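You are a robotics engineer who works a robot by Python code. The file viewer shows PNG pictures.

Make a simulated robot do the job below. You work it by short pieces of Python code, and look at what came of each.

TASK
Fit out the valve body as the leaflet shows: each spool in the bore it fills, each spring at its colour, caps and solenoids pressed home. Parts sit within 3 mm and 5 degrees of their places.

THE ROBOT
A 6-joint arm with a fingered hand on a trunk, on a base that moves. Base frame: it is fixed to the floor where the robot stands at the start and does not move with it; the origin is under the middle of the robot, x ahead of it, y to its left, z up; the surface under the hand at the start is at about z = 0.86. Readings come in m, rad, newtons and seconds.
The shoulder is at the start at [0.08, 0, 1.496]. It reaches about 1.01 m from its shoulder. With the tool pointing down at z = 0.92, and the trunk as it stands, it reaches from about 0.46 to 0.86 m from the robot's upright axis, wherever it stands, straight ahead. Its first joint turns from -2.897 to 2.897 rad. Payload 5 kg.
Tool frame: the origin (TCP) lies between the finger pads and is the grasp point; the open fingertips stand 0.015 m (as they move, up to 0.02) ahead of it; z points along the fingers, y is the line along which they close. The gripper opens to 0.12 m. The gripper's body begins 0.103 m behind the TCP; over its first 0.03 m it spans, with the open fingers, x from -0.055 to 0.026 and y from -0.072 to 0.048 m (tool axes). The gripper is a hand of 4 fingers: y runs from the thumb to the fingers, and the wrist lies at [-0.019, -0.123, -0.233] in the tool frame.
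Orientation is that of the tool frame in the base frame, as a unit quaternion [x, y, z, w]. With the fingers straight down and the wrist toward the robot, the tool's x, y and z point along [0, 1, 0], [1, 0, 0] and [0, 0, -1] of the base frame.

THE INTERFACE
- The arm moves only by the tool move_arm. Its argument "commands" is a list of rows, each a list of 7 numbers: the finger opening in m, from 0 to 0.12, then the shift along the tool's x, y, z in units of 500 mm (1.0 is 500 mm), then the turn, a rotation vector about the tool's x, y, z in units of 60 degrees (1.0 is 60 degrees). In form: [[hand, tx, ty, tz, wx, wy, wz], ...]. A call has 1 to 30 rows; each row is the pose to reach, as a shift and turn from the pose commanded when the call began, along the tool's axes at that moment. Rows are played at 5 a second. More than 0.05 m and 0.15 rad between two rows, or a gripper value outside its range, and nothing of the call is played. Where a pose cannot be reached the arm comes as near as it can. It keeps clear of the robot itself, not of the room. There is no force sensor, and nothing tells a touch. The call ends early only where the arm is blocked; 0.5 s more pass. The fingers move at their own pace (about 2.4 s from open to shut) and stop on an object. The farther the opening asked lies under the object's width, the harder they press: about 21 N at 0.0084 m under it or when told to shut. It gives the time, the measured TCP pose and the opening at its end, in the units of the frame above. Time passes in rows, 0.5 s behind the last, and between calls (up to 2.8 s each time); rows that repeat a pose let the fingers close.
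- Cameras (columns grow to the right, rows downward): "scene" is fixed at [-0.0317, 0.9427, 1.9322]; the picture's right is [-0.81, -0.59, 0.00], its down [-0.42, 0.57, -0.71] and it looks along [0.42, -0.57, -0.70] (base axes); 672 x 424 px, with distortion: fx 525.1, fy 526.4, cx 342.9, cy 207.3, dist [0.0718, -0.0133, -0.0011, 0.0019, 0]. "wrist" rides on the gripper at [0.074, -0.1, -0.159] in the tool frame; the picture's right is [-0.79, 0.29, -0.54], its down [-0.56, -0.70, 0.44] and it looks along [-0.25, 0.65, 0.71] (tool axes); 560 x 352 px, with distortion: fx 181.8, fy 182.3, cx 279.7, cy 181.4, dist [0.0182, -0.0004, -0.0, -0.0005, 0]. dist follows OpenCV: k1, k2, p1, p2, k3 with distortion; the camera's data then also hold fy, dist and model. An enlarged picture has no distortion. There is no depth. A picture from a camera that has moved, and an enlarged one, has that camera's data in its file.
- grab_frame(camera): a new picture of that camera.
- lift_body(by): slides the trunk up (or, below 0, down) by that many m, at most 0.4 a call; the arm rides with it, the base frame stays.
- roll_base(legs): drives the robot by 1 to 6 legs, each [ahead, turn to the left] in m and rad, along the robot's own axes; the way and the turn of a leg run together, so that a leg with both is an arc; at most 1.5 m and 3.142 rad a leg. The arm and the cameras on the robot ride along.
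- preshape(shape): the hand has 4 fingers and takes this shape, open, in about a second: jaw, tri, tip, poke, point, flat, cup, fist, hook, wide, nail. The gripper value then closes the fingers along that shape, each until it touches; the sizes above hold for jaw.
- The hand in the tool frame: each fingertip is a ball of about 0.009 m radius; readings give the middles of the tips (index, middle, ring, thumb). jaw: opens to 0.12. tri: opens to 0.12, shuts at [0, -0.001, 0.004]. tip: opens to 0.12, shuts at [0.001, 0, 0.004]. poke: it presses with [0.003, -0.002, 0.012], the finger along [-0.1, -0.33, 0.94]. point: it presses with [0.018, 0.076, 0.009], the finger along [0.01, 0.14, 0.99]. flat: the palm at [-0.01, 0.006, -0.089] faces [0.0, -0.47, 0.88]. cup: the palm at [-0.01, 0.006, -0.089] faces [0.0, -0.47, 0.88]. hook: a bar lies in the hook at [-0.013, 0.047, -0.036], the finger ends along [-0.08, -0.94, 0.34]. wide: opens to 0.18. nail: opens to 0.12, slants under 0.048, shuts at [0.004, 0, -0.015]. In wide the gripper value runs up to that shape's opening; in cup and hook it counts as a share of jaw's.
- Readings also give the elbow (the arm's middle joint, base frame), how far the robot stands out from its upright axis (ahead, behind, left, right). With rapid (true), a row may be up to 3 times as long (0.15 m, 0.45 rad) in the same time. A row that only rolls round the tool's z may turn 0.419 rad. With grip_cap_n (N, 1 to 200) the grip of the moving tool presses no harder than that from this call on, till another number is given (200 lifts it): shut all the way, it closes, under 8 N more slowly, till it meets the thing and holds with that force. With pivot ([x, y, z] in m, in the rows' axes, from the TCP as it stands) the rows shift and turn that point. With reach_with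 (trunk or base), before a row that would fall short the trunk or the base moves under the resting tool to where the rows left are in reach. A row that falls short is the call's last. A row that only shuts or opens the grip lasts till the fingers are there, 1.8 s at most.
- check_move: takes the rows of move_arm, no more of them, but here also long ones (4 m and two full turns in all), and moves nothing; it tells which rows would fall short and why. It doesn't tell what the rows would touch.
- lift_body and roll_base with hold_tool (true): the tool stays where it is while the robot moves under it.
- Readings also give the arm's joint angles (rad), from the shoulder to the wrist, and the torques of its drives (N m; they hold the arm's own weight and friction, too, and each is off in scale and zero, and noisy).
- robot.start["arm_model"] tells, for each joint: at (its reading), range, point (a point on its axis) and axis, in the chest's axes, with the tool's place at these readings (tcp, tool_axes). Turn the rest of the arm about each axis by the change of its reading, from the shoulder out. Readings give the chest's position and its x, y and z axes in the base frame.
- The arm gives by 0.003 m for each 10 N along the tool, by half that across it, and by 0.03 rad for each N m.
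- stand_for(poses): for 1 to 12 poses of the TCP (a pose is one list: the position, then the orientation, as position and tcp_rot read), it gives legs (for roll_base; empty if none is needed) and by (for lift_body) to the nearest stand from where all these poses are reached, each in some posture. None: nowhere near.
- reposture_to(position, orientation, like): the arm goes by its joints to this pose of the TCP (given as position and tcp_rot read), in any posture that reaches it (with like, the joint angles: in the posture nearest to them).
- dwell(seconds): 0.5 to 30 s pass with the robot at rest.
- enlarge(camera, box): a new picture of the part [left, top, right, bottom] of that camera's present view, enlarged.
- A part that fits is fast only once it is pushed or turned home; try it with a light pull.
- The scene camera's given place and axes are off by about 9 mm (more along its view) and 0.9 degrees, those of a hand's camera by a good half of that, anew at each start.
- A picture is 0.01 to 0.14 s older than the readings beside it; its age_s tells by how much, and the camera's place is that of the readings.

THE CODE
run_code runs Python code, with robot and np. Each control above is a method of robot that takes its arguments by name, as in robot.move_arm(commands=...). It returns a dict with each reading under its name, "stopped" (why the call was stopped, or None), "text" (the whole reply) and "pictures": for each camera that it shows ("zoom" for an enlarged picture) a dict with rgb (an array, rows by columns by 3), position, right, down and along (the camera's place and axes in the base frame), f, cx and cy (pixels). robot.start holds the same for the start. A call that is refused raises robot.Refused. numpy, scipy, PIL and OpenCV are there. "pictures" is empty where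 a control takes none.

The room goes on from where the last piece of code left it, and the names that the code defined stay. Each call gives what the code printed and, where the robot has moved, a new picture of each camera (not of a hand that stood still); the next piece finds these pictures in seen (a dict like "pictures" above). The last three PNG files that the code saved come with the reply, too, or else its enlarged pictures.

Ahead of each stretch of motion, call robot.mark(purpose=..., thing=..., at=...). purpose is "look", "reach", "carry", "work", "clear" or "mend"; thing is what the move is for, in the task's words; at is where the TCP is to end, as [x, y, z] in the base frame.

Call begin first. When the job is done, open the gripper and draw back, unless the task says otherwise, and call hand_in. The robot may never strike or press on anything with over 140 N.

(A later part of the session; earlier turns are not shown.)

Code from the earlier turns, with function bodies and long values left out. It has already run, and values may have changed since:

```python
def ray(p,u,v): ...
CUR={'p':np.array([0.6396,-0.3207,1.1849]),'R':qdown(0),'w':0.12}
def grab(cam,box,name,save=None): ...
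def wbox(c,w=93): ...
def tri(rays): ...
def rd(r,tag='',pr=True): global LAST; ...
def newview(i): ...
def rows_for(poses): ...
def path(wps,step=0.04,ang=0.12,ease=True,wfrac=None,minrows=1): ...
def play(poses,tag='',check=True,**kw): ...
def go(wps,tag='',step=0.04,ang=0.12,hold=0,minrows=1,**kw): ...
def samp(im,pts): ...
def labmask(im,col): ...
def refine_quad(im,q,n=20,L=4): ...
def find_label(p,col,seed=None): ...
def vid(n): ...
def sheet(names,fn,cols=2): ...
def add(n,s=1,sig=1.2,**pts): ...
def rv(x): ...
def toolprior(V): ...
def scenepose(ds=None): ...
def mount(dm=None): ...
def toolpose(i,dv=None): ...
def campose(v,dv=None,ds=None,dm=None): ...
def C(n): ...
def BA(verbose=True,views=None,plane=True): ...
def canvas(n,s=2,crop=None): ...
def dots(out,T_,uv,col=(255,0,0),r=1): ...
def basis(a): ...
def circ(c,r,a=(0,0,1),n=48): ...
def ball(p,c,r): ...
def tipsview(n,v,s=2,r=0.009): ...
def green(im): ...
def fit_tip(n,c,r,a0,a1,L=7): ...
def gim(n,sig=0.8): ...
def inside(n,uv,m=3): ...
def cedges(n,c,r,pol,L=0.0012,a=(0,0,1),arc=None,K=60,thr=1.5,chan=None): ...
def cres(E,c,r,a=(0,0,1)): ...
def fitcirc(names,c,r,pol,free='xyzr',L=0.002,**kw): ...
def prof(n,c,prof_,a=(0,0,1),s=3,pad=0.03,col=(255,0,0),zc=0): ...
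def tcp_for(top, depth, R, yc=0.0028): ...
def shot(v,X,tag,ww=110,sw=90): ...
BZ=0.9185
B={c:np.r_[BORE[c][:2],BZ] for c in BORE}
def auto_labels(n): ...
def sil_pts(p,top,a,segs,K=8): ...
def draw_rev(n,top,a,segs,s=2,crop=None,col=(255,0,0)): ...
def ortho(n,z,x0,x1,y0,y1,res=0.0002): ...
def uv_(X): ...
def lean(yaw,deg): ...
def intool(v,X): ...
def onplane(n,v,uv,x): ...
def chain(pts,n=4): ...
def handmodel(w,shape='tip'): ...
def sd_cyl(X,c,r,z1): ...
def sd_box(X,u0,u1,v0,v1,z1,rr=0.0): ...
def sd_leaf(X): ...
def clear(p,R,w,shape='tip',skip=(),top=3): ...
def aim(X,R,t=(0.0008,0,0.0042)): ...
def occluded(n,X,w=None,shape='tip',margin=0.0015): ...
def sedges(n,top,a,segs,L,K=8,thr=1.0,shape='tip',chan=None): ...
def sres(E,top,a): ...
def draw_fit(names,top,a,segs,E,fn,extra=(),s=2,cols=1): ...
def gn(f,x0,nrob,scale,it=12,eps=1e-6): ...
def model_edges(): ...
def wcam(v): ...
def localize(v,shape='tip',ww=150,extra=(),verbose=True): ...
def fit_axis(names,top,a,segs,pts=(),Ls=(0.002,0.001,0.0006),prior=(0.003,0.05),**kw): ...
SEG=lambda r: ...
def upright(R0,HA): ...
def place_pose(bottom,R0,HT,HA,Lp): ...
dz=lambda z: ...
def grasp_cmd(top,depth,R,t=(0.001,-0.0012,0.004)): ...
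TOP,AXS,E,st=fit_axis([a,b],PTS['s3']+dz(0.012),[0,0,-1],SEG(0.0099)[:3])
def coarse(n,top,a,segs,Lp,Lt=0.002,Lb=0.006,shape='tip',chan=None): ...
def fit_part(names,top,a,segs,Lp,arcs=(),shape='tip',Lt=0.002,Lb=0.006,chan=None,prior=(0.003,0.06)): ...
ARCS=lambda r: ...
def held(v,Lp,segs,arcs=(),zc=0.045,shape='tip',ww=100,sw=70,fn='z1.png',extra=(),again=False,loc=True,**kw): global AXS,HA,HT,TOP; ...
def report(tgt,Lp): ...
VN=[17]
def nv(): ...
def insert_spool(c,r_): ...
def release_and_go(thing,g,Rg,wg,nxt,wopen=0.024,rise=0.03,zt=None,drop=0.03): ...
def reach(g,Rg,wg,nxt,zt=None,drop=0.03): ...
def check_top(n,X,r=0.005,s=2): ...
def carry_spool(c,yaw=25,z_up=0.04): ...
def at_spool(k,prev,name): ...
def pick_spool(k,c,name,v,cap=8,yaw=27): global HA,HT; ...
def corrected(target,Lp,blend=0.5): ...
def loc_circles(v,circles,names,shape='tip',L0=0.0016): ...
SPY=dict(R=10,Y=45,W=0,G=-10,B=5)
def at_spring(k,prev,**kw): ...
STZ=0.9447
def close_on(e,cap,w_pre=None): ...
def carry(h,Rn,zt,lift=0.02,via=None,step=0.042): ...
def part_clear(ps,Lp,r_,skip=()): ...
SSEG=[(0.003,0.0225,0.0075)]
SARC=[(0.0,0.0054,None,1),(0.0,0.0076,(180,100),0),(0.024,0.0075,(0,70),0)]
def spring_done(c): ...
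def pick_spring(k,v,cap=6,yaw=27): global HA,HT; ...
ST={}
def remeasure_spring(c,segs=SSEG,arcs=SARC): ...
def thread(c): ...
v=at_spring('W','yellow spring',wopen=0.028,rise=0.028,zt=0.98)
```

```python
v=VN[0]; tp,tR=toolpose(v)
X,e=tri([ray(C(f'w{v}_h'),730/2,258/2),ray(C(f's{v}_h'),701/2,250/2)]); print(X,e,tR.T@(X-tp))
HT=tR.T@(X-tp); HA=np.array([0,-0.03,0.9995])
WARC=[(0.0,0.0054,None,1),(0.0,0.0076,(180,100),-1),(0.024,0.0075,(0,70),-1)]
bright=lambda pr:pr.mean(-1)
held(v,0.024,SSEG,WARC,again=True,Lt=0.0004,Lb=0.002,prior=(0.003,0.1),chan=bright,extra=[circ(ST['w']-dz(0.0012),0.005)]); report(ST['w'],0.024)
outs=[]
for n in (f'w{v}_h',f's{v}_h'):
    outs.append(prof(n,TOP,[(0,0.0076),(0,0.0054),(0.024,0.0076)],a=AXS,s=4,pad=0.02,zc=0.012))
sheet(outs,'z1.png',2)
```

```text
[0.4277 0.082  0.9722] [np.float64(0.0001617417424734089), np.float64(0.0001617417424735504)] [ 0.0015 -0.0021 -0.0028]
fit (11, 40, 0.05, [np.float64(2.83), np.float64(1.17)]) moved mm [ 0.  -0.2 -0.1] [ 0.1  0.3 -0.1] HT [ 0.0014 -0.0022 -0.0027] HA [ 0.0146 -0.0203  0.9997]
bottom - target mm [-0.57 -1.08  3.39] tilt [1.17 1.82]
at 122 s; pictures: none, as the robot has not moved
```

View /workdir/runs/start0/z1.png

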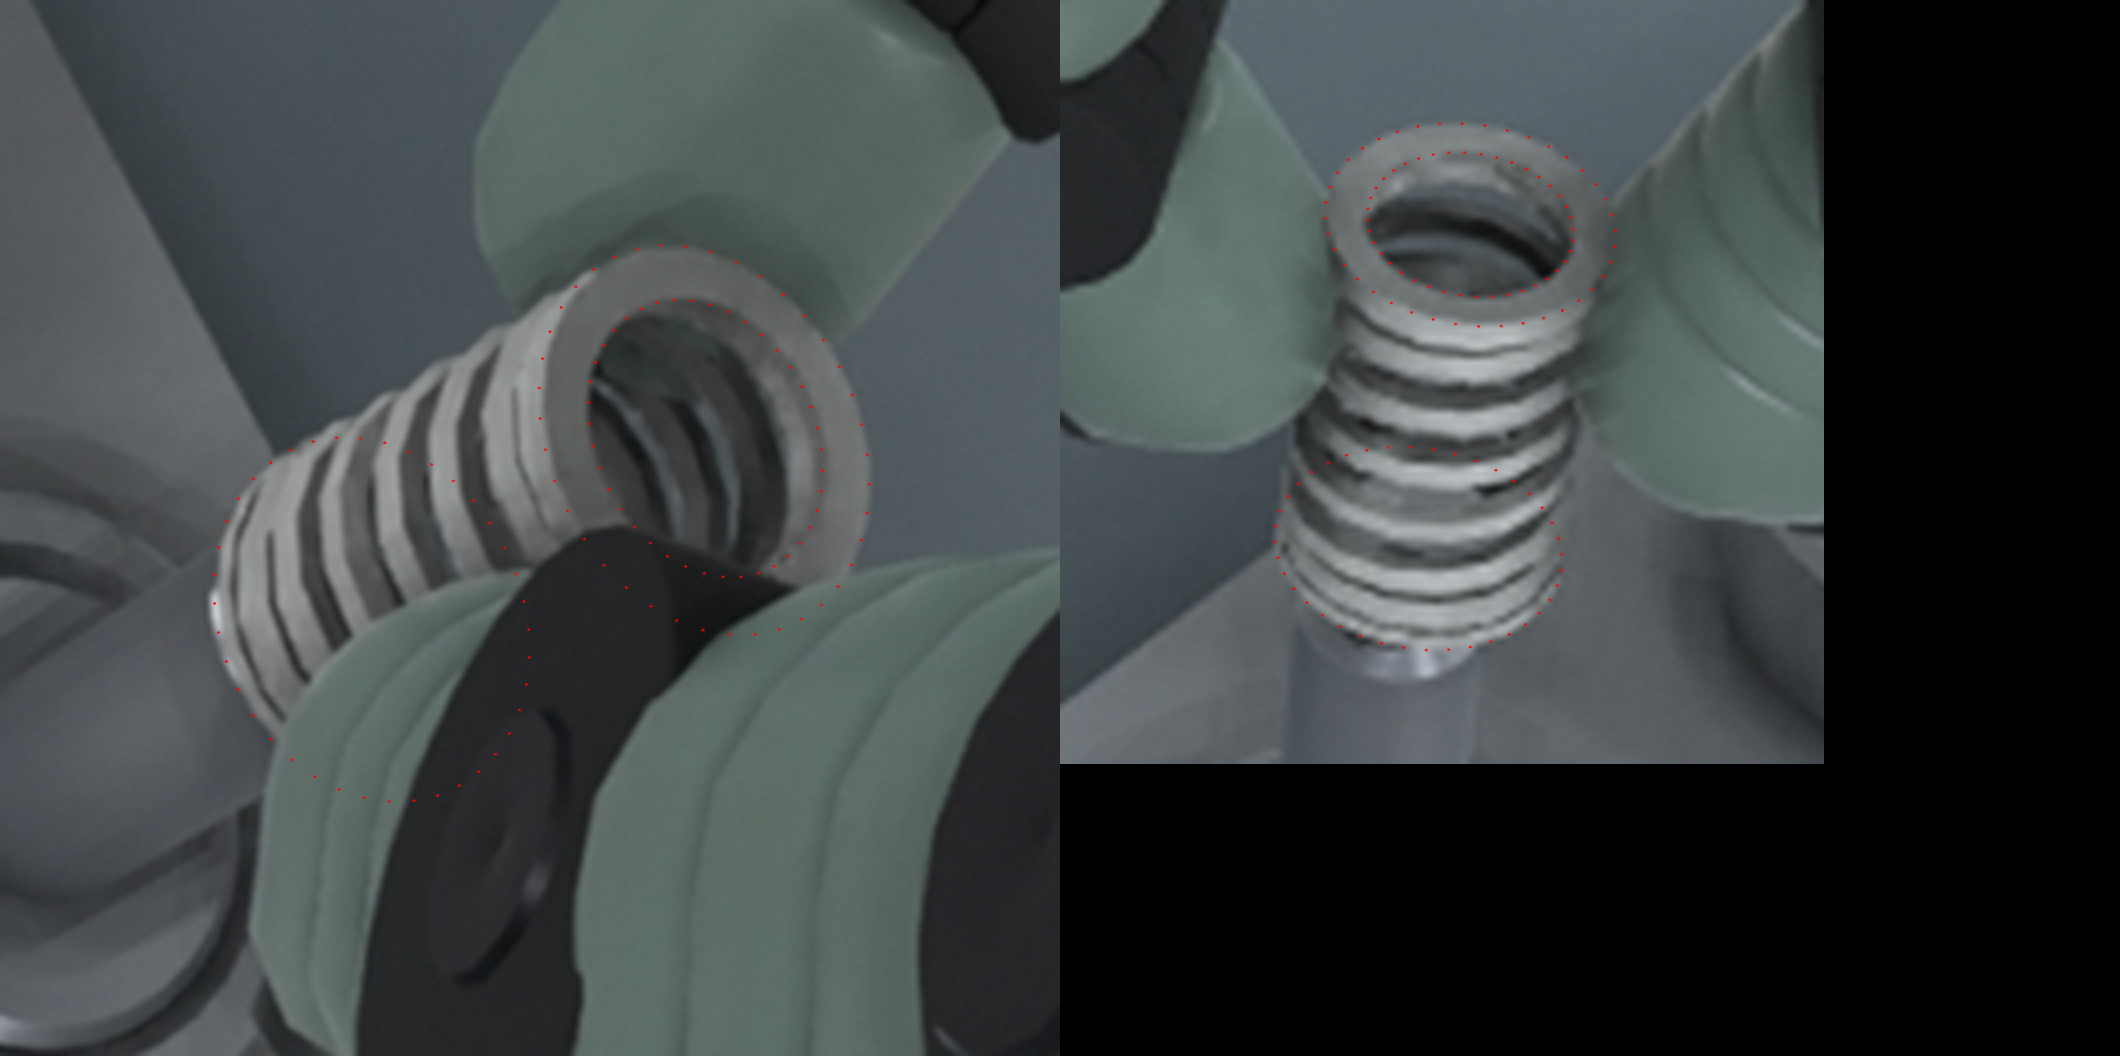

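```python
def remeasure_spring(c):
    kw=dict(chan=bright) if c=='w' else {}
    held(nv(),0.024,SSEG,WARC if c=='w' else SARC,zc=0.02,ww=80,sw=55,Lt=0.0006,Lb=0.0015,prior=(0.003,0.1),extra=[circ(ST[c]-dz(0.0012),0.005)],**kw); report(ST[c],0.024)
    return TOP+AXS*0.024-ST[c]
def thread(c):
    T0=ST[c]; e=TOP+AXS*0.024-T0
    if np.hypot(*e[:2])>0.0015:
        p1,Rn=corrected(T0+dz(0.0018),0.024); p0=CUR['p'].copy()
        play([(p0+(p1-p0)*[1,1,0.4],Rn,0),(p1,Rn,0)],'align')
        e=remeasure_spring(c)
        if np.hypot(*e[:2])>0.0015 or e[2]<-0.0005: print('check'); return False
    p1,Rn=corrected(T0+dz(0.0008),0.024,0.3)
    play([(p1+dz(z),Rn,0) for z in(0.0005,-0.001,-0.004,-0.010)],'on')
    e=remeasure_spring(c)
    if np.hypot(*e[:2])>0.0012 or abs(e[2]+0.0092)>0.002: print('check'); return False
    p2,Rn=corrected(np.r_[T0[:2],BZ+0.0008],0.024,0.0); p0=CUR['p'].copy()
    play([(p0+(p2-p0)*[1,1,a],Rn,0) for a in(0.35,0.8,1.0)],'down'); return True
print(thread('w'))
```

```text
on t 123.5 rows 4 cmd [0.4306 0.0844 0.9576] read-cmd mm [ 1.3  1.1 -0.5] rot deg [ 0.13 -0.13 -0.11] w 0.0131 stop None
loc 38 n 467 med px 0.18 dv [-0.  -0.3  0.6 -0.4  0.1  0.9] tool-cmd mm [ 0.9 -0.7 -0.5] deg [ 0.05 -0.12 -0.01]
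fit (10, 41, 0.07, [np.float64(2.83), np.float64(1.01)]) moved mm [0.2 0.4 0.1] [-0.   0.3  0.1] HT [ 0.0016 -0.0018 -0.0028] HA [ 0.0149 -0.0301  0.9994]
bottom - target mm [ 0.11  0.4  -8.82] tilt [-0.42 -0.5 ]
down t 124.3 rows 3 cmd [0.4304 0.0838 0.9411] read-cmd mm [ 1.4 -0.8 -0.3] rot deg [-0.13  0.01  0.05] w 0.0131 stop None
True
at 124 s; pictures: scene, wrist, z1.png
```

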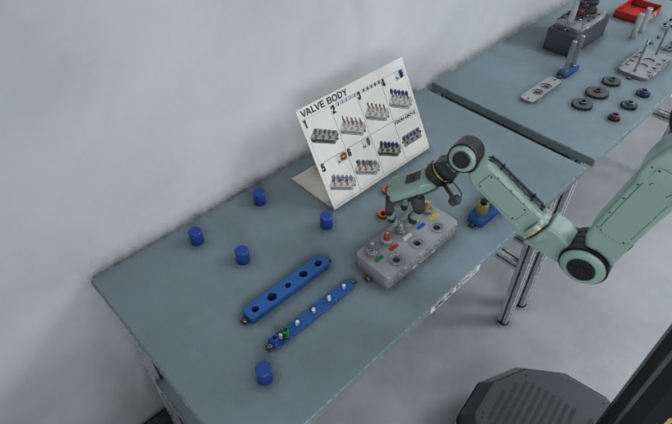

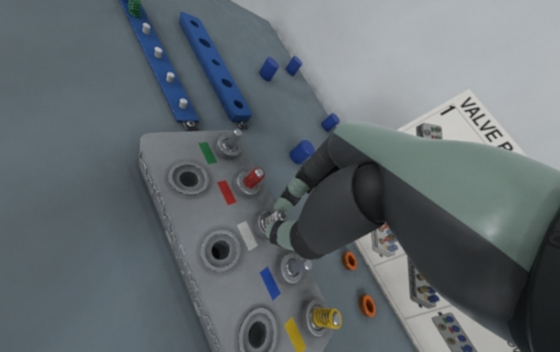

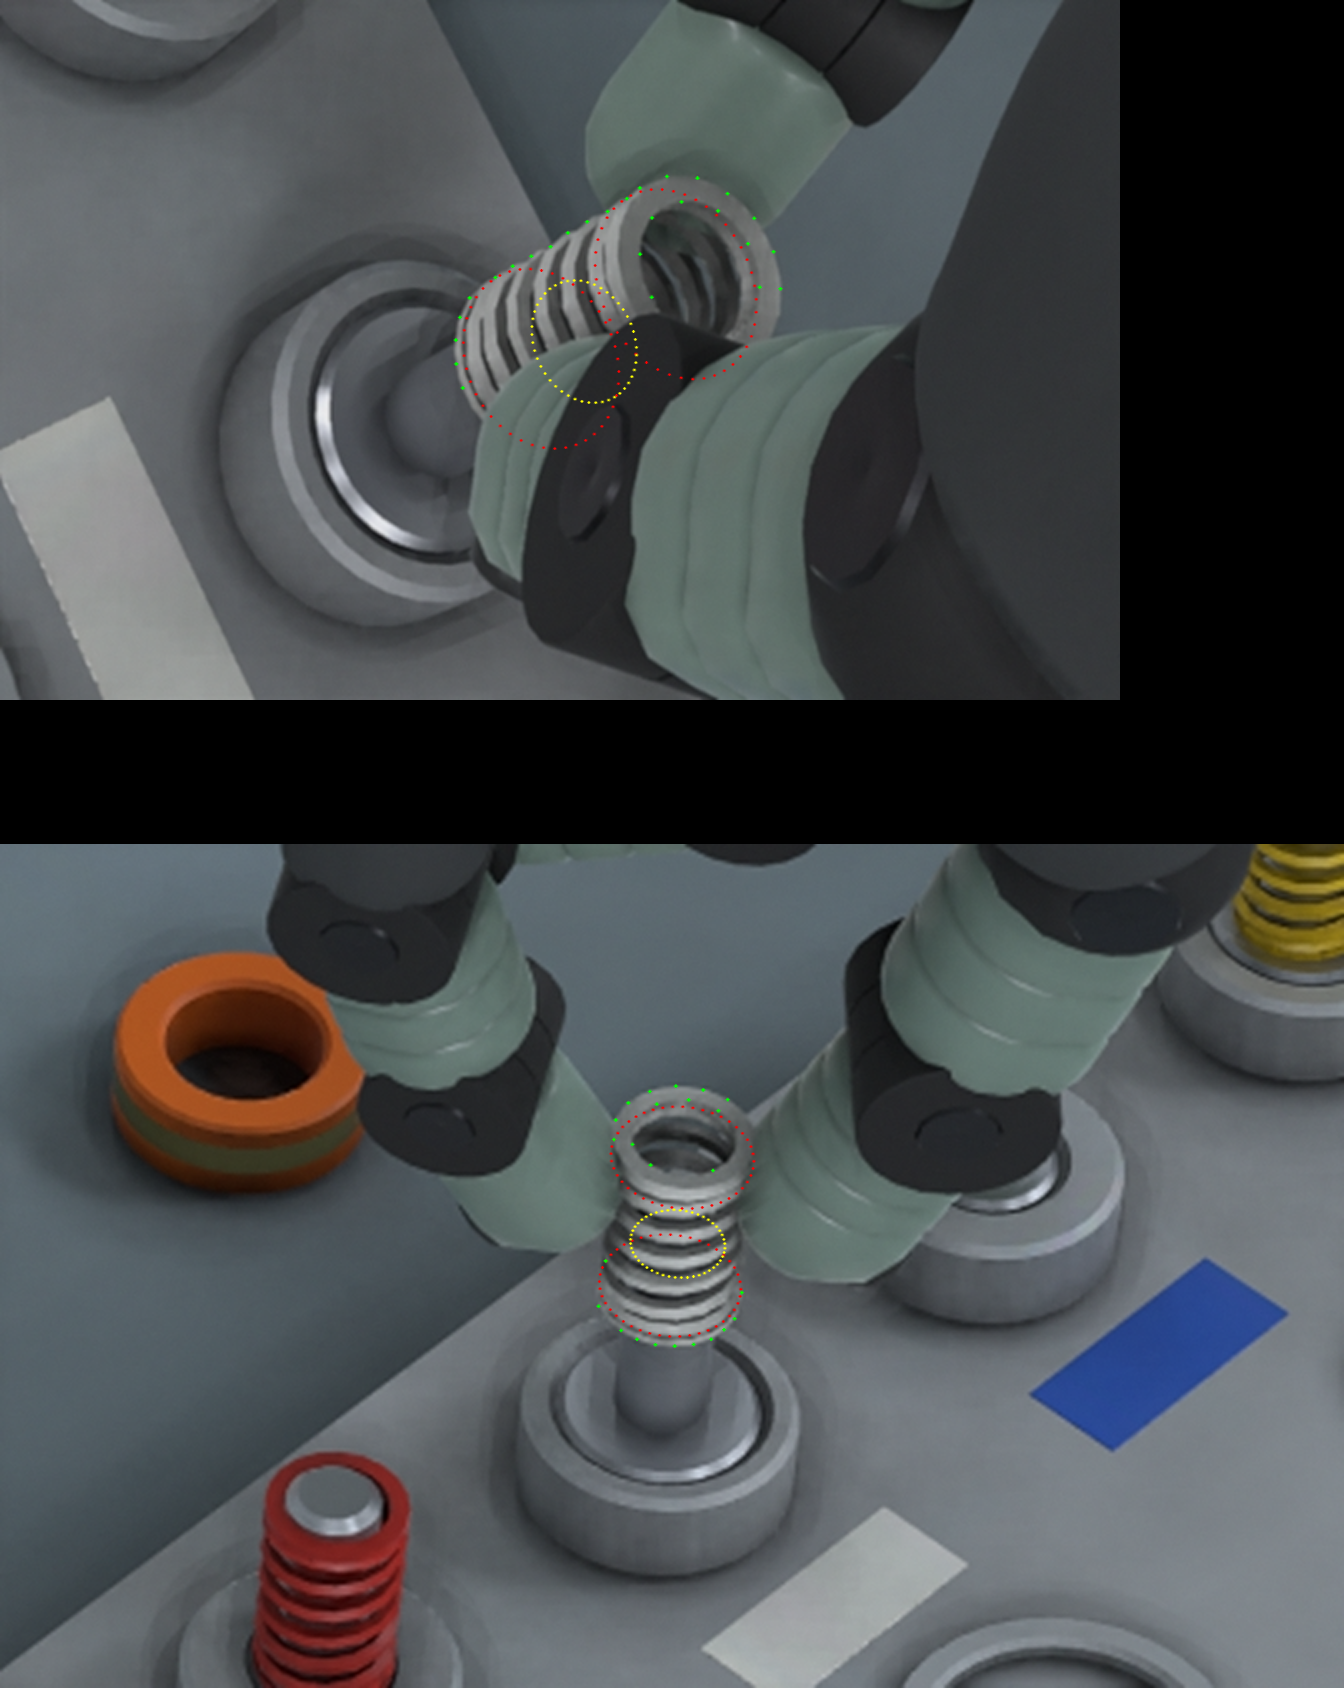

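```python
spring_done('w'); OFF=np.array([0.0014,-0.001,-0.0002]); SPY['G']=-8
v=at_spring('G','white spring',wopen=0.028,rise=0.028,zt=0.98); print(LAST['joint angles'],LAST['chest position'])
```

```text
release t 126.4 rows 3 cmd [0.4304 0.0838 0.9691] read-cmd mm [ 1.   0.5 -0.1] rot deg [-0.25 -0.18 -0.11] w 0.0279 stop None
[(5.4, 'thumb', 'sprG'), (5.4, 'thumb', 'sprG'), (9.1, 'thumb', 'sprG')]
at green spring t 129.6 rows 14 cmd [0.4754 0.4835 0.8878] read-cmd mm [ 0.2 -0.2 -1. ] rot deg [-0.13  0.04  0.21] w 0.0279 stop None
loc 39 n 117 med mm 0.06 dv [ 0.5 -0.2 -0.1  0.1  0.1  0. ] tool-cmd [ 0.8 -0.7 -1.4]
[[0.001, 0.0225, 0.0053], [-0.0111, -0.0046, -0.0561], [-0.0332, -0.0078, -0.0653], [-0.0008, -0.0236, 0.0028]] spring in tool [ 0.0012 -0.0002  0.0031]
[-0.883, 0.677, 0.0, 0.909, -0.634, -1.23, 1.127] [-0.142, 0.0013, 1.4369]
at 130 s; pictures: scene, wrist, z1.png
```

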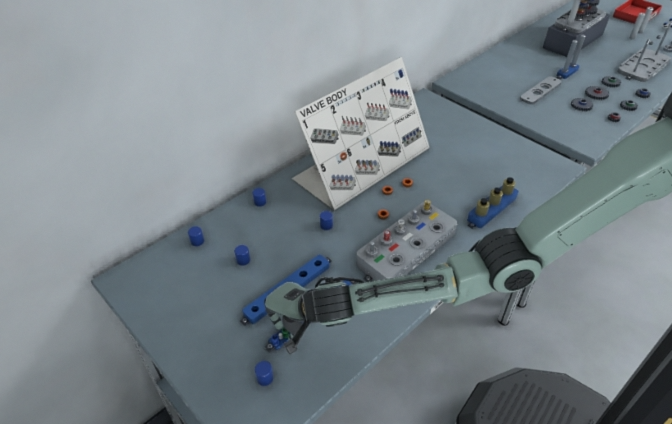

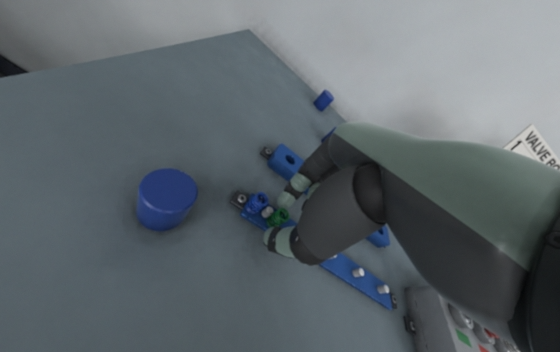

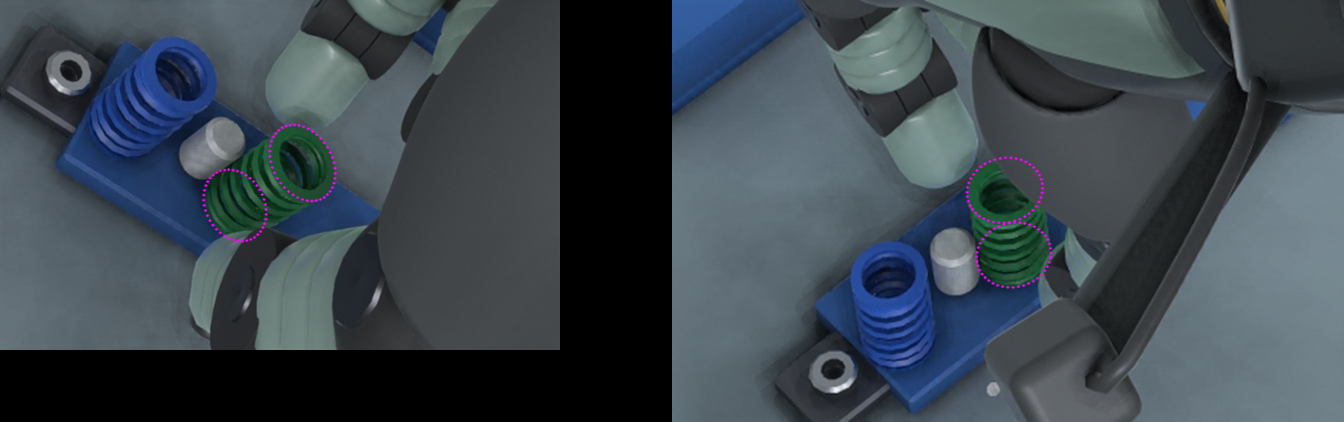

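```python
VCD=v; grab('wrist',wbox((167,198),120),f'w{v}_capD')
OFF=np.array([0.001,-0.0003,-0.0004])
pick_spring('G',v)
```

```text
close t 131.3 rows 2 cmd [0.4761 0.4832 0.8878] read-cmd mm [ 1.9  0.9 -1. ] rot deg [-0.05 -0.04  0.21] w 0.0123 stop None
[[0.0021, 0.0135, 0.0051], [-0.0104, -0.0034, -0.0621], [-0.0329, -0.0086, -0.0713], [-0.0003, -0.0158, 0.0034]]
[(-0.9, 'peg4'), (4.2, 'stemg'), (13.0, 'sprB'), (27.0, 'peg3')] [(7.2, 'index', 'peg4'), (11.1, 'thumb', 'stemg')]
hover g t 134.3 rows 13 cmd [0.4457 0.1896 0.9685] read-cmd mm [ 0.8  1.7 -2.3] rot deg [ 0.02 -0.13 -0.25] w 0.0123 stop None
[[0.0021, 0.0135, 0.0051], [-0.0103, -0.0032, -0.0695], [-0.033, -0.0045, -0.078], [-0.0003, -0.0158, 0.0034]]
loc 40 n 248 med px 0.2 dv [ 1.  -0.5  0.9 -0.3  0.1  0.8] tool-cmd mm [ 2.2  0.4 -0.8] deg [-0.05 -0.11 -0.1 ]
fit (11, 40, 0.07, [np.float64(2.69), np.float64(2.83)]) moved mm [ 0.9 -0.2 -1.5] [ 0.7 -0.6 -1.5] HT [ 0.0012 -0.0006 -0.0031] HA [-0.0087 -0.0651  0.9978]
bottom - target mm [1.86 0.1  2.07] tilt [-0.43 -0.89]
at 134 s; pictures: scene, wrist, z1.png
```

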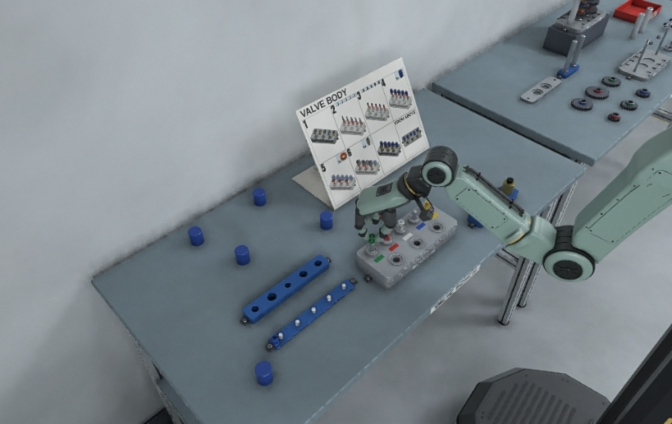

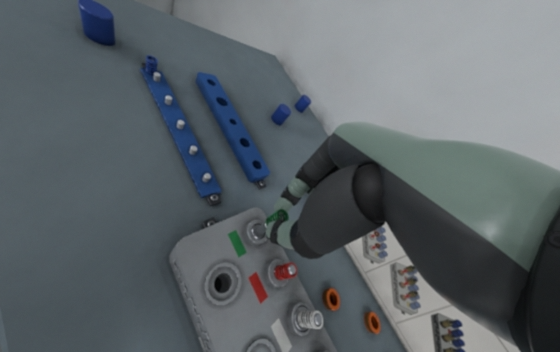

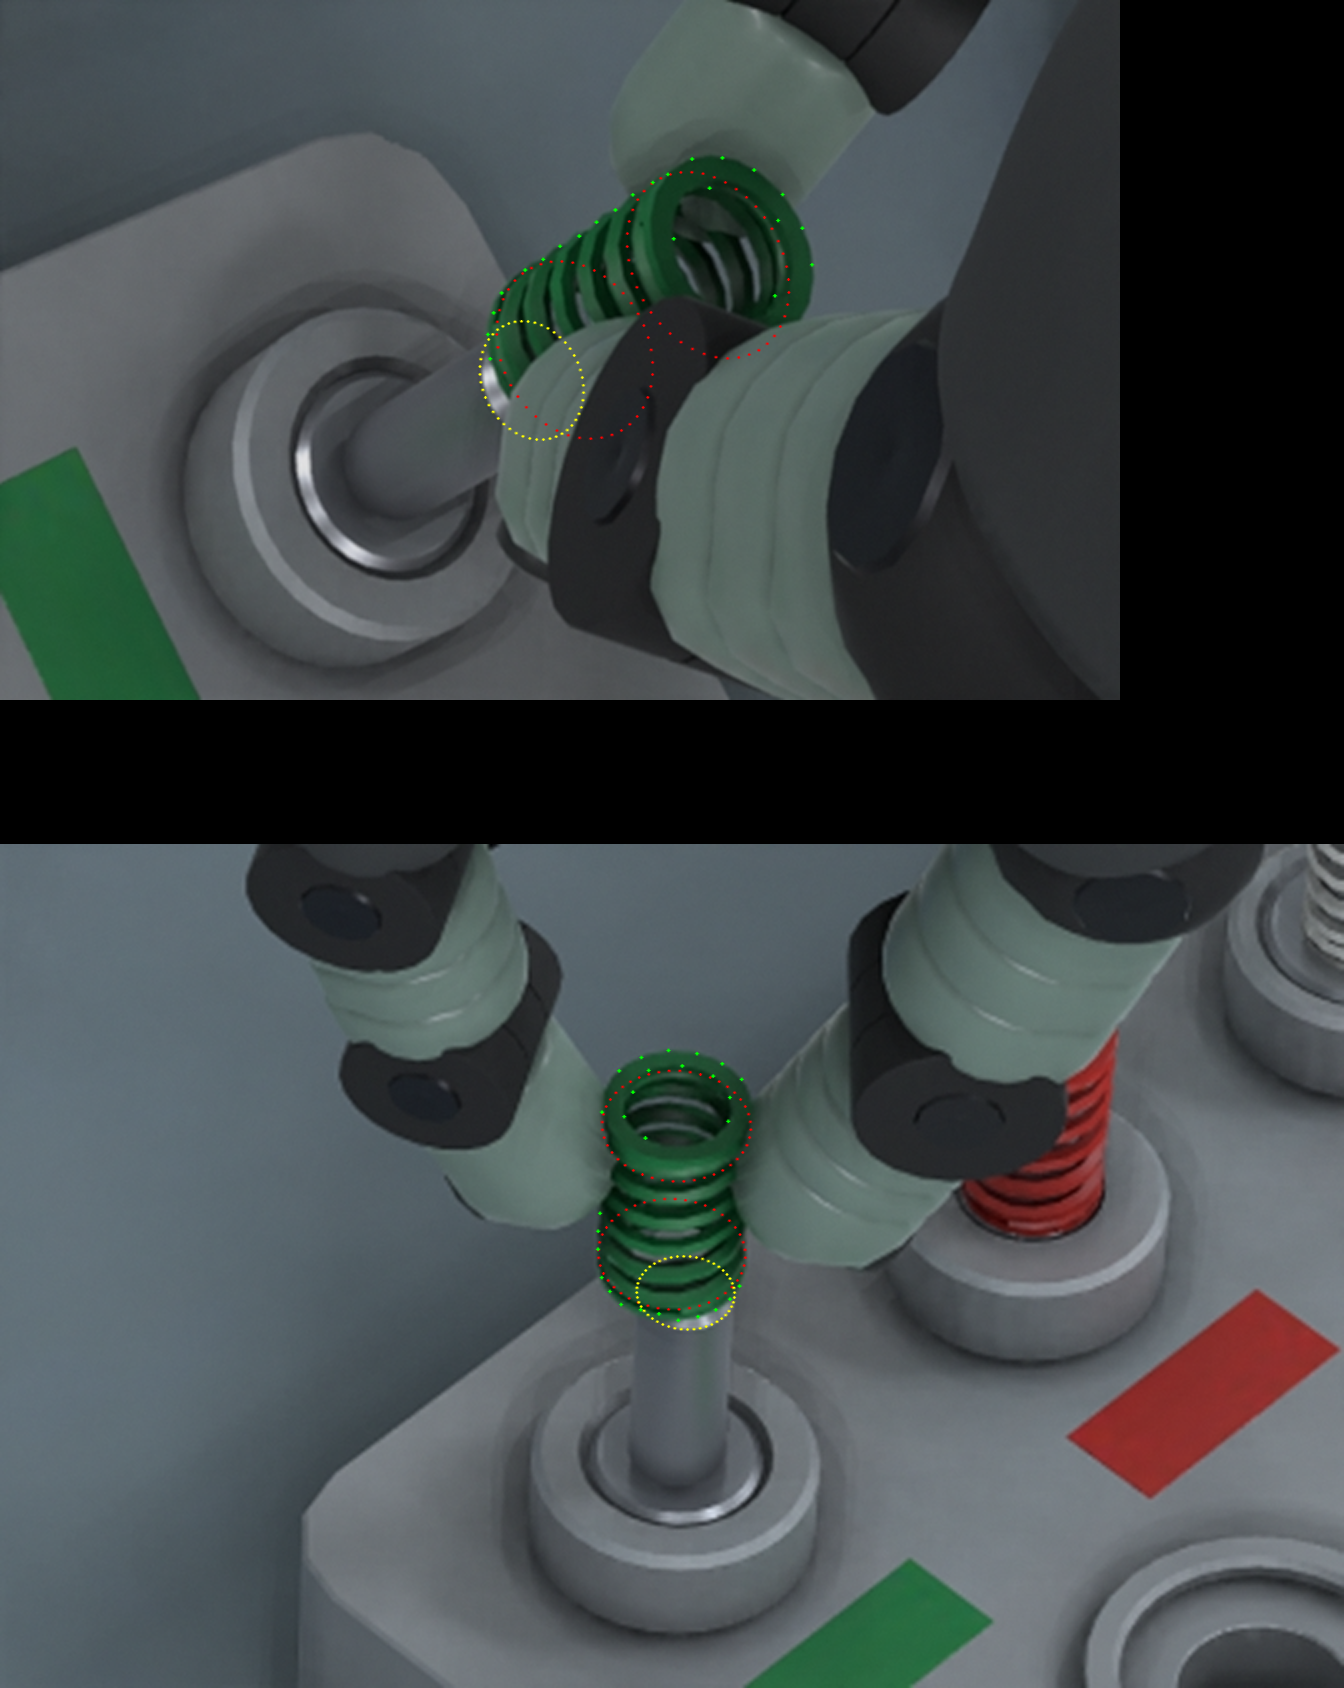

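```python
print(thread('g'))
```

```text
align t 134.9 rows 2 cmd [0.4443 0.1894 0.968 ] read-cmd mm [ 2.8  1.2 -0.6] rot deg [-0.29 -0.06  0.02] w 0.0123 stop None
loc 41 n 249 med px 0.18 dv [ 0.1 -1.   0.4  0.3  0.1 -0.8] tool-cmd mm [ 1.8 -0.1 -0.4] deg [-0.21 -0.11 -0.03]
fit (11, 40, 0.05, [np.float64(2.73), np.float64(2.82)]) moved mm [-0.2  0.1  0.3] [-0.1  0.   0.3] HT [ 0.0014 -0.0007 -0.0035] HA [-0.0142 -0.0618  0.998 ]
bottom - target mm [ 0.07 -0.16  2.31] tilt [ 0.3  -0.36]
on t 136.1 rows 4 cmd [0.4445 0.1895 0.9565] read-cmd mm [ 1.4 -0.4 -0.3] rot deg [-0.25  0.07 -0.06] w 0.0123 stop None
loc 42 n 241 med px 0.14 dv [ 0.6 -0.1 -0.   0.4  0.  -0.2] tool-cmd mm [ 1.5 -0.9 -0.7] deg [-0.17 -0.01 -0.05]
fit (12, 40, 0.06, [np.float64(2.73), np.float64(2.83)]) moved mm [ 0.1 -0.1 -0.1] [-0.1  0.1 -0.1] HT [ 0.0013 -0.0006 -0.0033] HA [-0.0013 -0.0646  0.9979]
bottom - target mm [-0.16 -0.59 -9.57] tilt [-0.58  0.63]
down t 137.0 rows 3 cmd [0.4445 0.1903 0.9407] read-cmd mm [ 1.2 -0.9 -0.4] rot deg [-0.02  0.22 -0.08] w 0.0123 stop None
True
at 137 s; pictures: scene, wrist, z1.png
```

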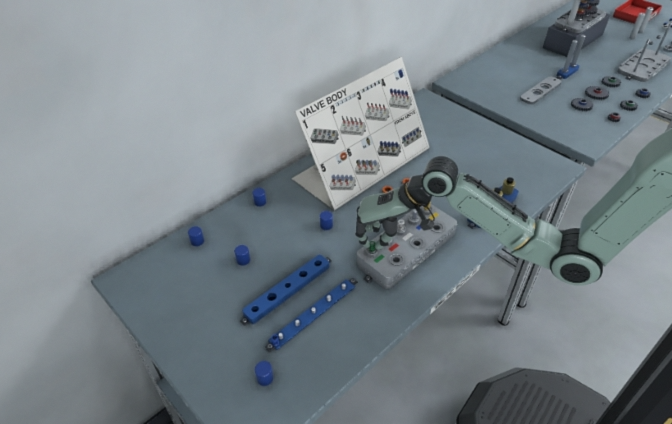

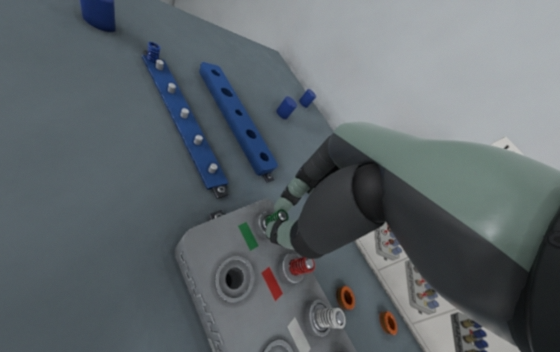

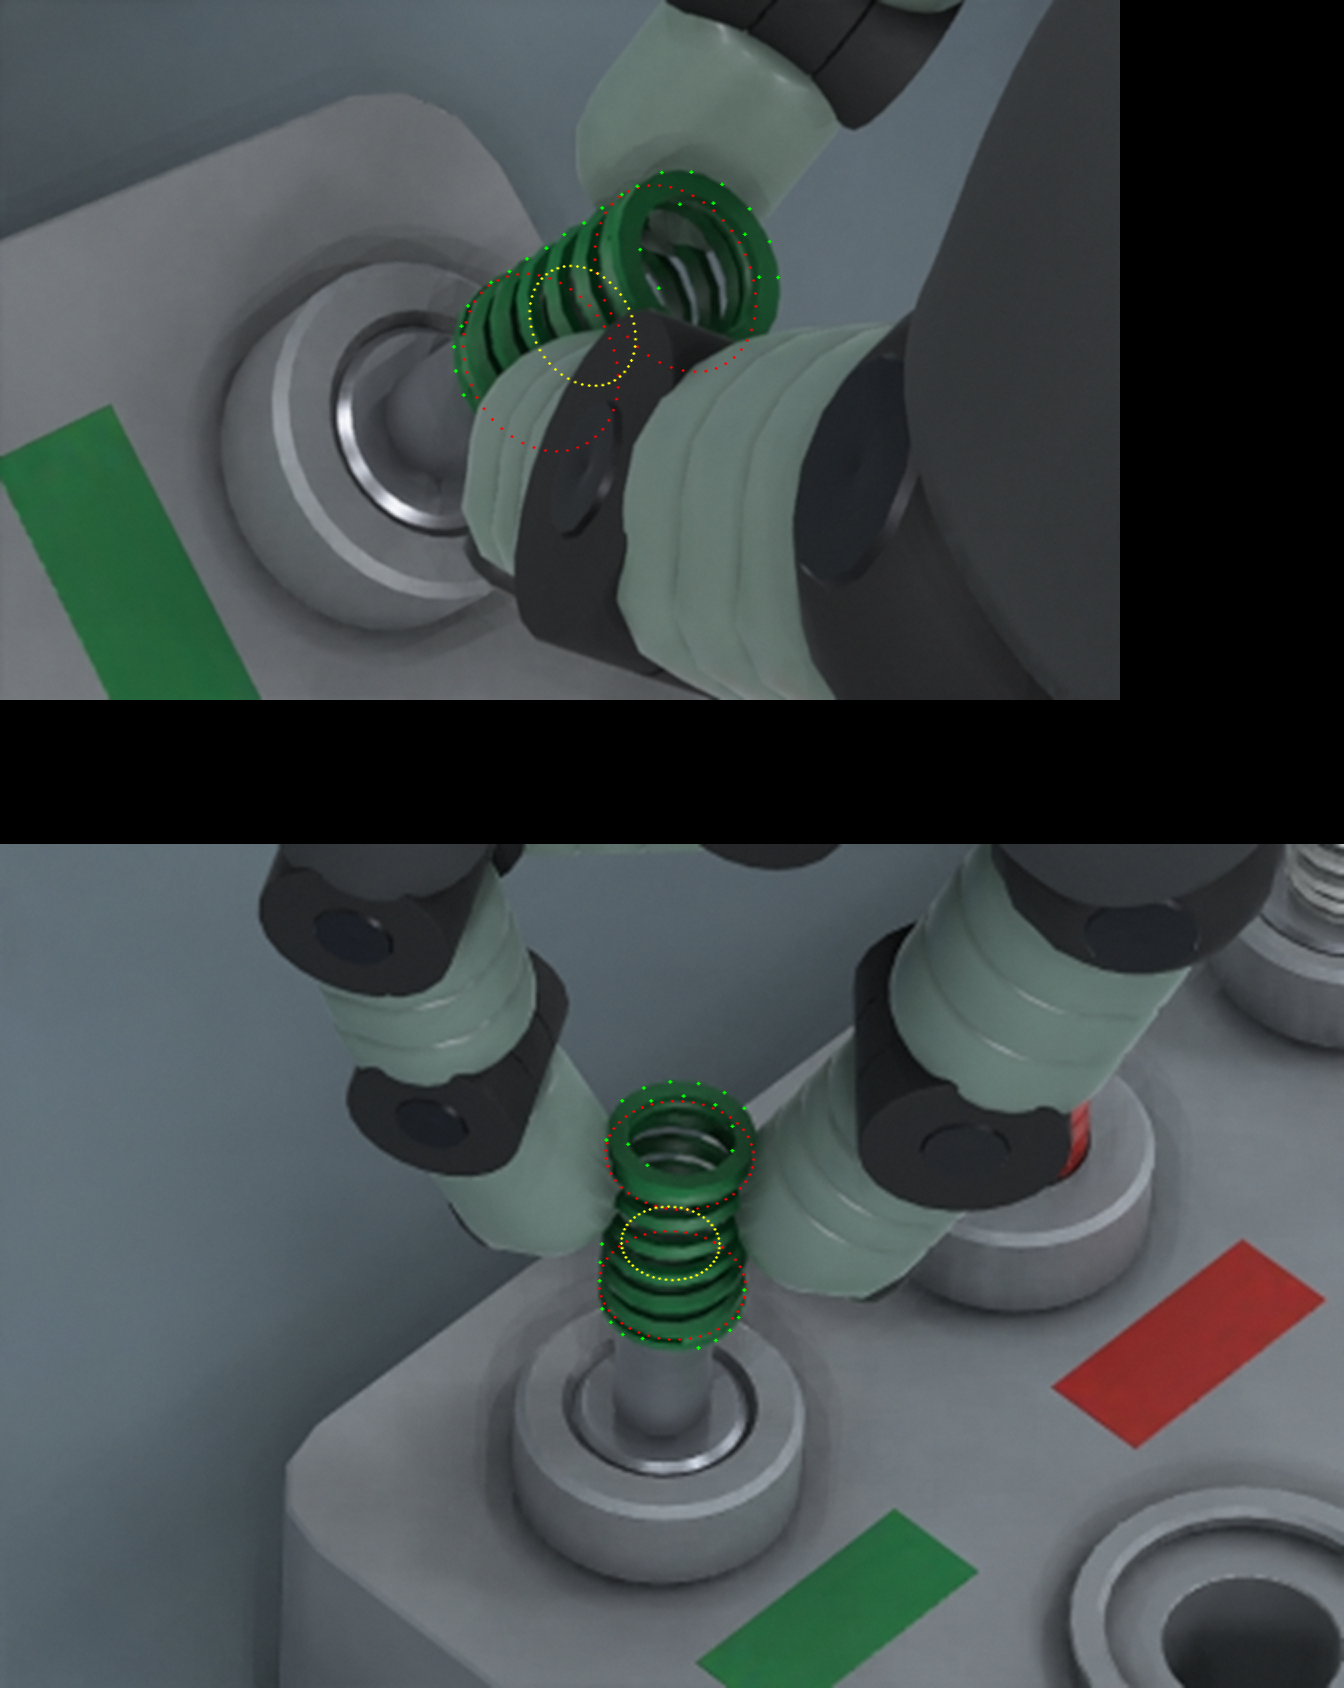

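```python
spring_done('g'); OFF=np.array([0.0012,-0.0008,-0.0008]); SPY['B']=8
v=at_spring('B','green spring',wopen=0.028,rise=0.028,zt=0.975)
```

```text
release t 139.1 rows 3 cmd [0.4445 0.1903 0.9687] read-cmd mm [ 1.5  0.2 -1.7] rot deg [-0.02  0.22 -0.08] w 0.0277 stop None
[(5.4, 'thumb', 'sprB'), (5.4, 'thumb', 'sprB'), (9.0, 'thumb', 'sprB')]
at blue spring t 141.8 rows 12 cmd [0.4814 0.512  0.8884] read-cmd mm [ 0.7  2.2 -0.1] rot deg [-0.22  0.18  0.11] w 0.0277 stop None
loc 43 n 59 med mm 0.09 dv [ 0.4 -1.1  0.6  0.   0.1  0. ] tool-cmd [ 0.9 -0.4 -0.2]
[[0.0008, 0.0226, 0.0047], [-0.0111, -0.0036, -0.055], [-0.0328, -0.0083, -0.0663], [-0.0002, -0.024, 0.0033]] spring in tool [ 0.001  -0.0008  0.0049]
at 142 s; pictures: scene, wrist, z1.png
```

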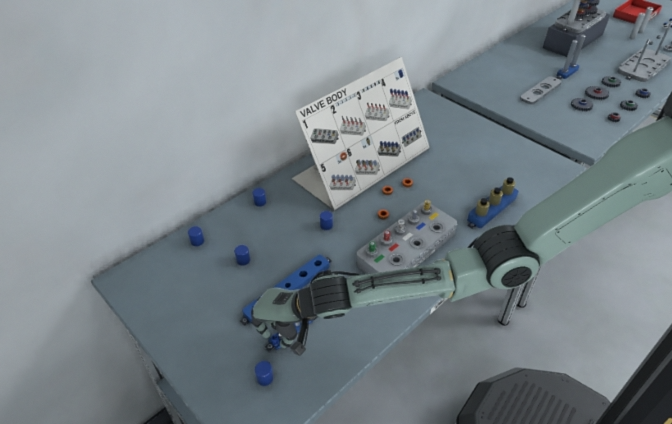

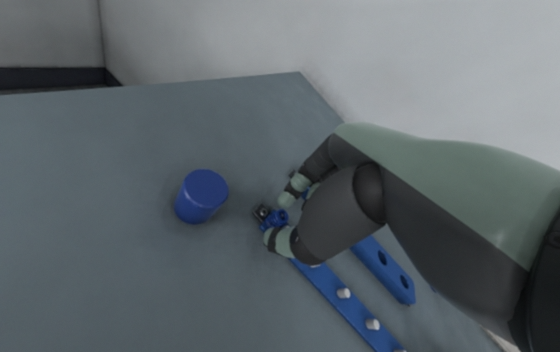

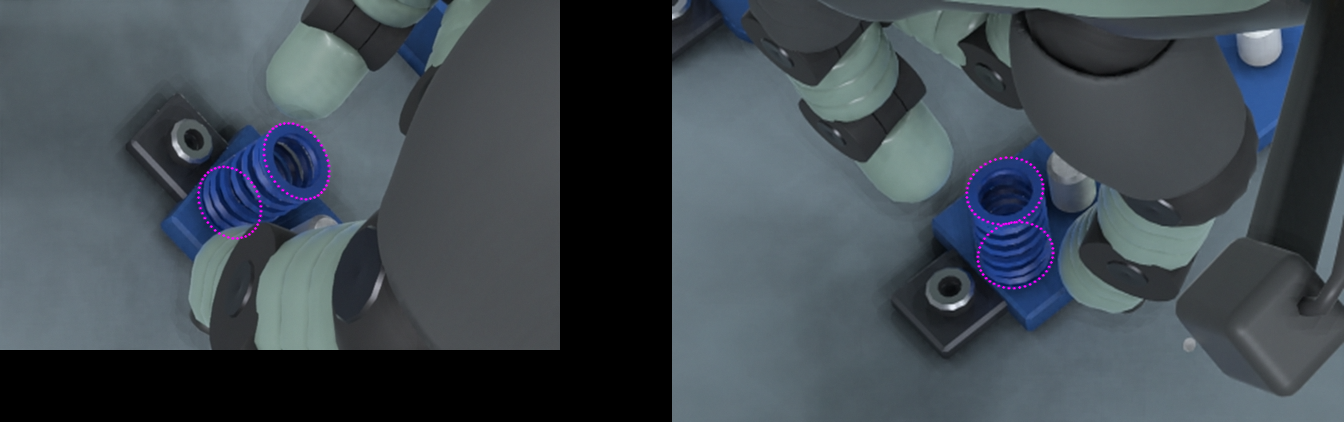

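```python
VCD2=v; grab('wrist',wbox((202,196),120),f'w{v}_capD')
OFF=np.array([0.001,-0.0003,-0.0006])
pick_spring('B',v)
```

```text
close t 143.3 rows 1 cmd [0.4814 0.512  0.8884] read-cmd mm [ 0.6  1.8 -0.1] rot deg [-0.22  0.18  0.11] w 0.0083 stop None
[[0.0015, 0.0127, 0.0051], [-0.0115, -0.0054, -0.0623], [-0.0334, -0.0077, -0.0716], [0.0007, -0.0161, 0.004]]
[(4.2, 'stemb'), (6.2, 'peg4'), (11.7, 'stemw'), (12.4, 'stemr')] [(9.1, 'thumb', 'peg4'), (12.7, 'thumb', 'stemb')]
hover b t 147.1 rows 17 cmd [0.4217 0.0297 0.9705] read-cmd mm [ 1.4 -1.6  0. ] rot deg [-0.09 -0.07  0.01] w 0.0079 stop None
[[0.0026, 0.012, 0.0064], [-0.0107, -0.0031, -0.0687], [-0.033, -0.0039, -0.0779], [0.0007, -0.0161, 0.004]]
loc 44 n 376 med px 0.18 dv [ 0.1 -0.4  0.3 -0.   0.2 -0.1] tool-cmd mm [ 1.1 -2.3  0.6] deg [-0.11 -0.04  0.03]
fit (13, 31, 0.14, [np.float64(2.66), np.float64(2.83)]) moved mm [-2.7 -0.4 -0.3] [ 0.1 -0.8 -0.2] HT [ 0.0027 -0.0038 -0.0027] HA [-0.0666  0.0432  0.9968]
bottom - target mm [ 0.19 -2.8   5.02] tilt [ 6.52 -1.08]
at 147 s; pictures: scene, wrist, z1.png
```

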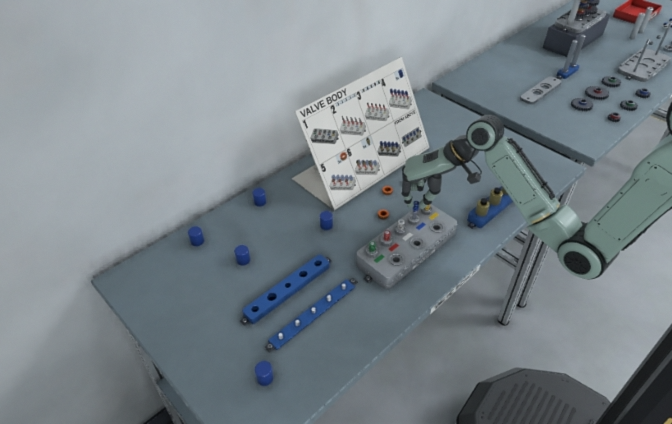

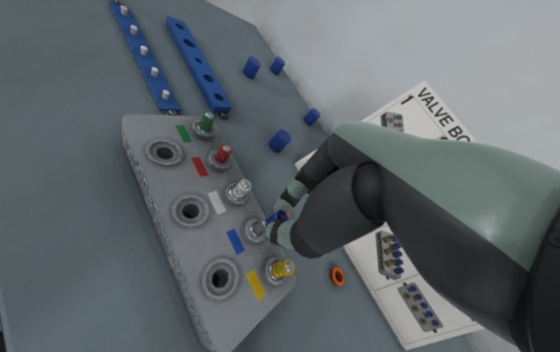

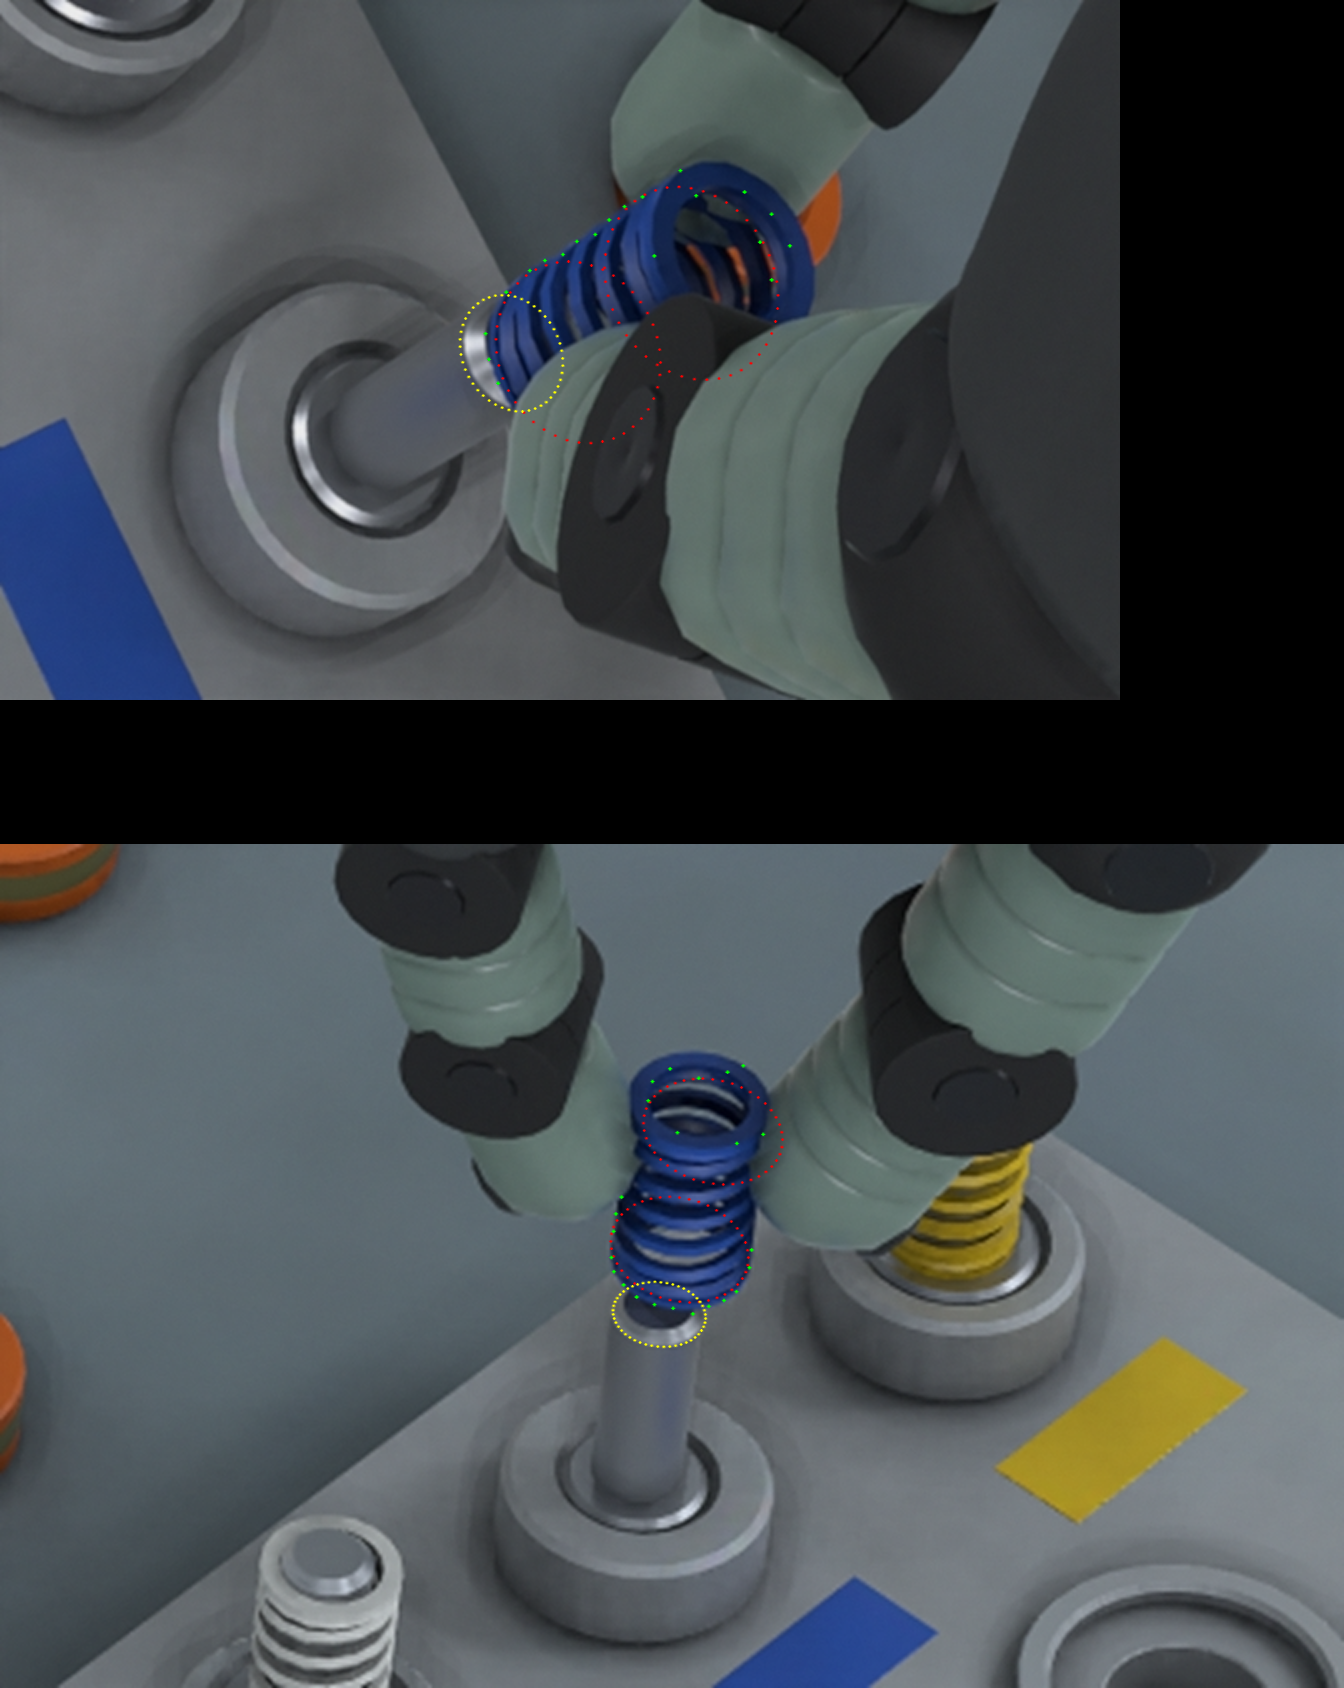

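```python
v=VN[0]; tp,tR=toolpose(v)
X,e=tri([ray(C(f'w{v}_h'),733/2,254/2),ray(C(f's{v}_h'),700/2,255/2)]); print(X,e,tR.T@(X-tp))
HT=tR.T@(X-tp); HA=np.array([0,-0.05,0.9987])
held(v,0.024,SSEG,SARC,again=True,Lt=0.0003,Lb=0.002,prior=(0.003,0.1),extra=[circ(ST['b']-dz(0.0012),0.005)]); report(ST['b'],0.024)
```

```text
[0.4205 0.0279 0.974 ] [np.float64(7.554408818000847e-06), np.float64(7.554408818044765e-06)] [ 0.0015 -0.0018 -0.003 ]
fit (12, 40, 0.07, [np.float64(2.66), np.float64(2.83)]) moved mm [ 0.2 -0.  -0.3] [-0.1 -0.2 -0.3] HT [ 0.0013 -0.0016 -0.0027] HA [-0.0001 -0.0638  0.998 ]
bottom - target mm [-0.48 -2.66  5.02] tilt [-0.67 -0.48]
at 147 s; pictures: z1.png
```

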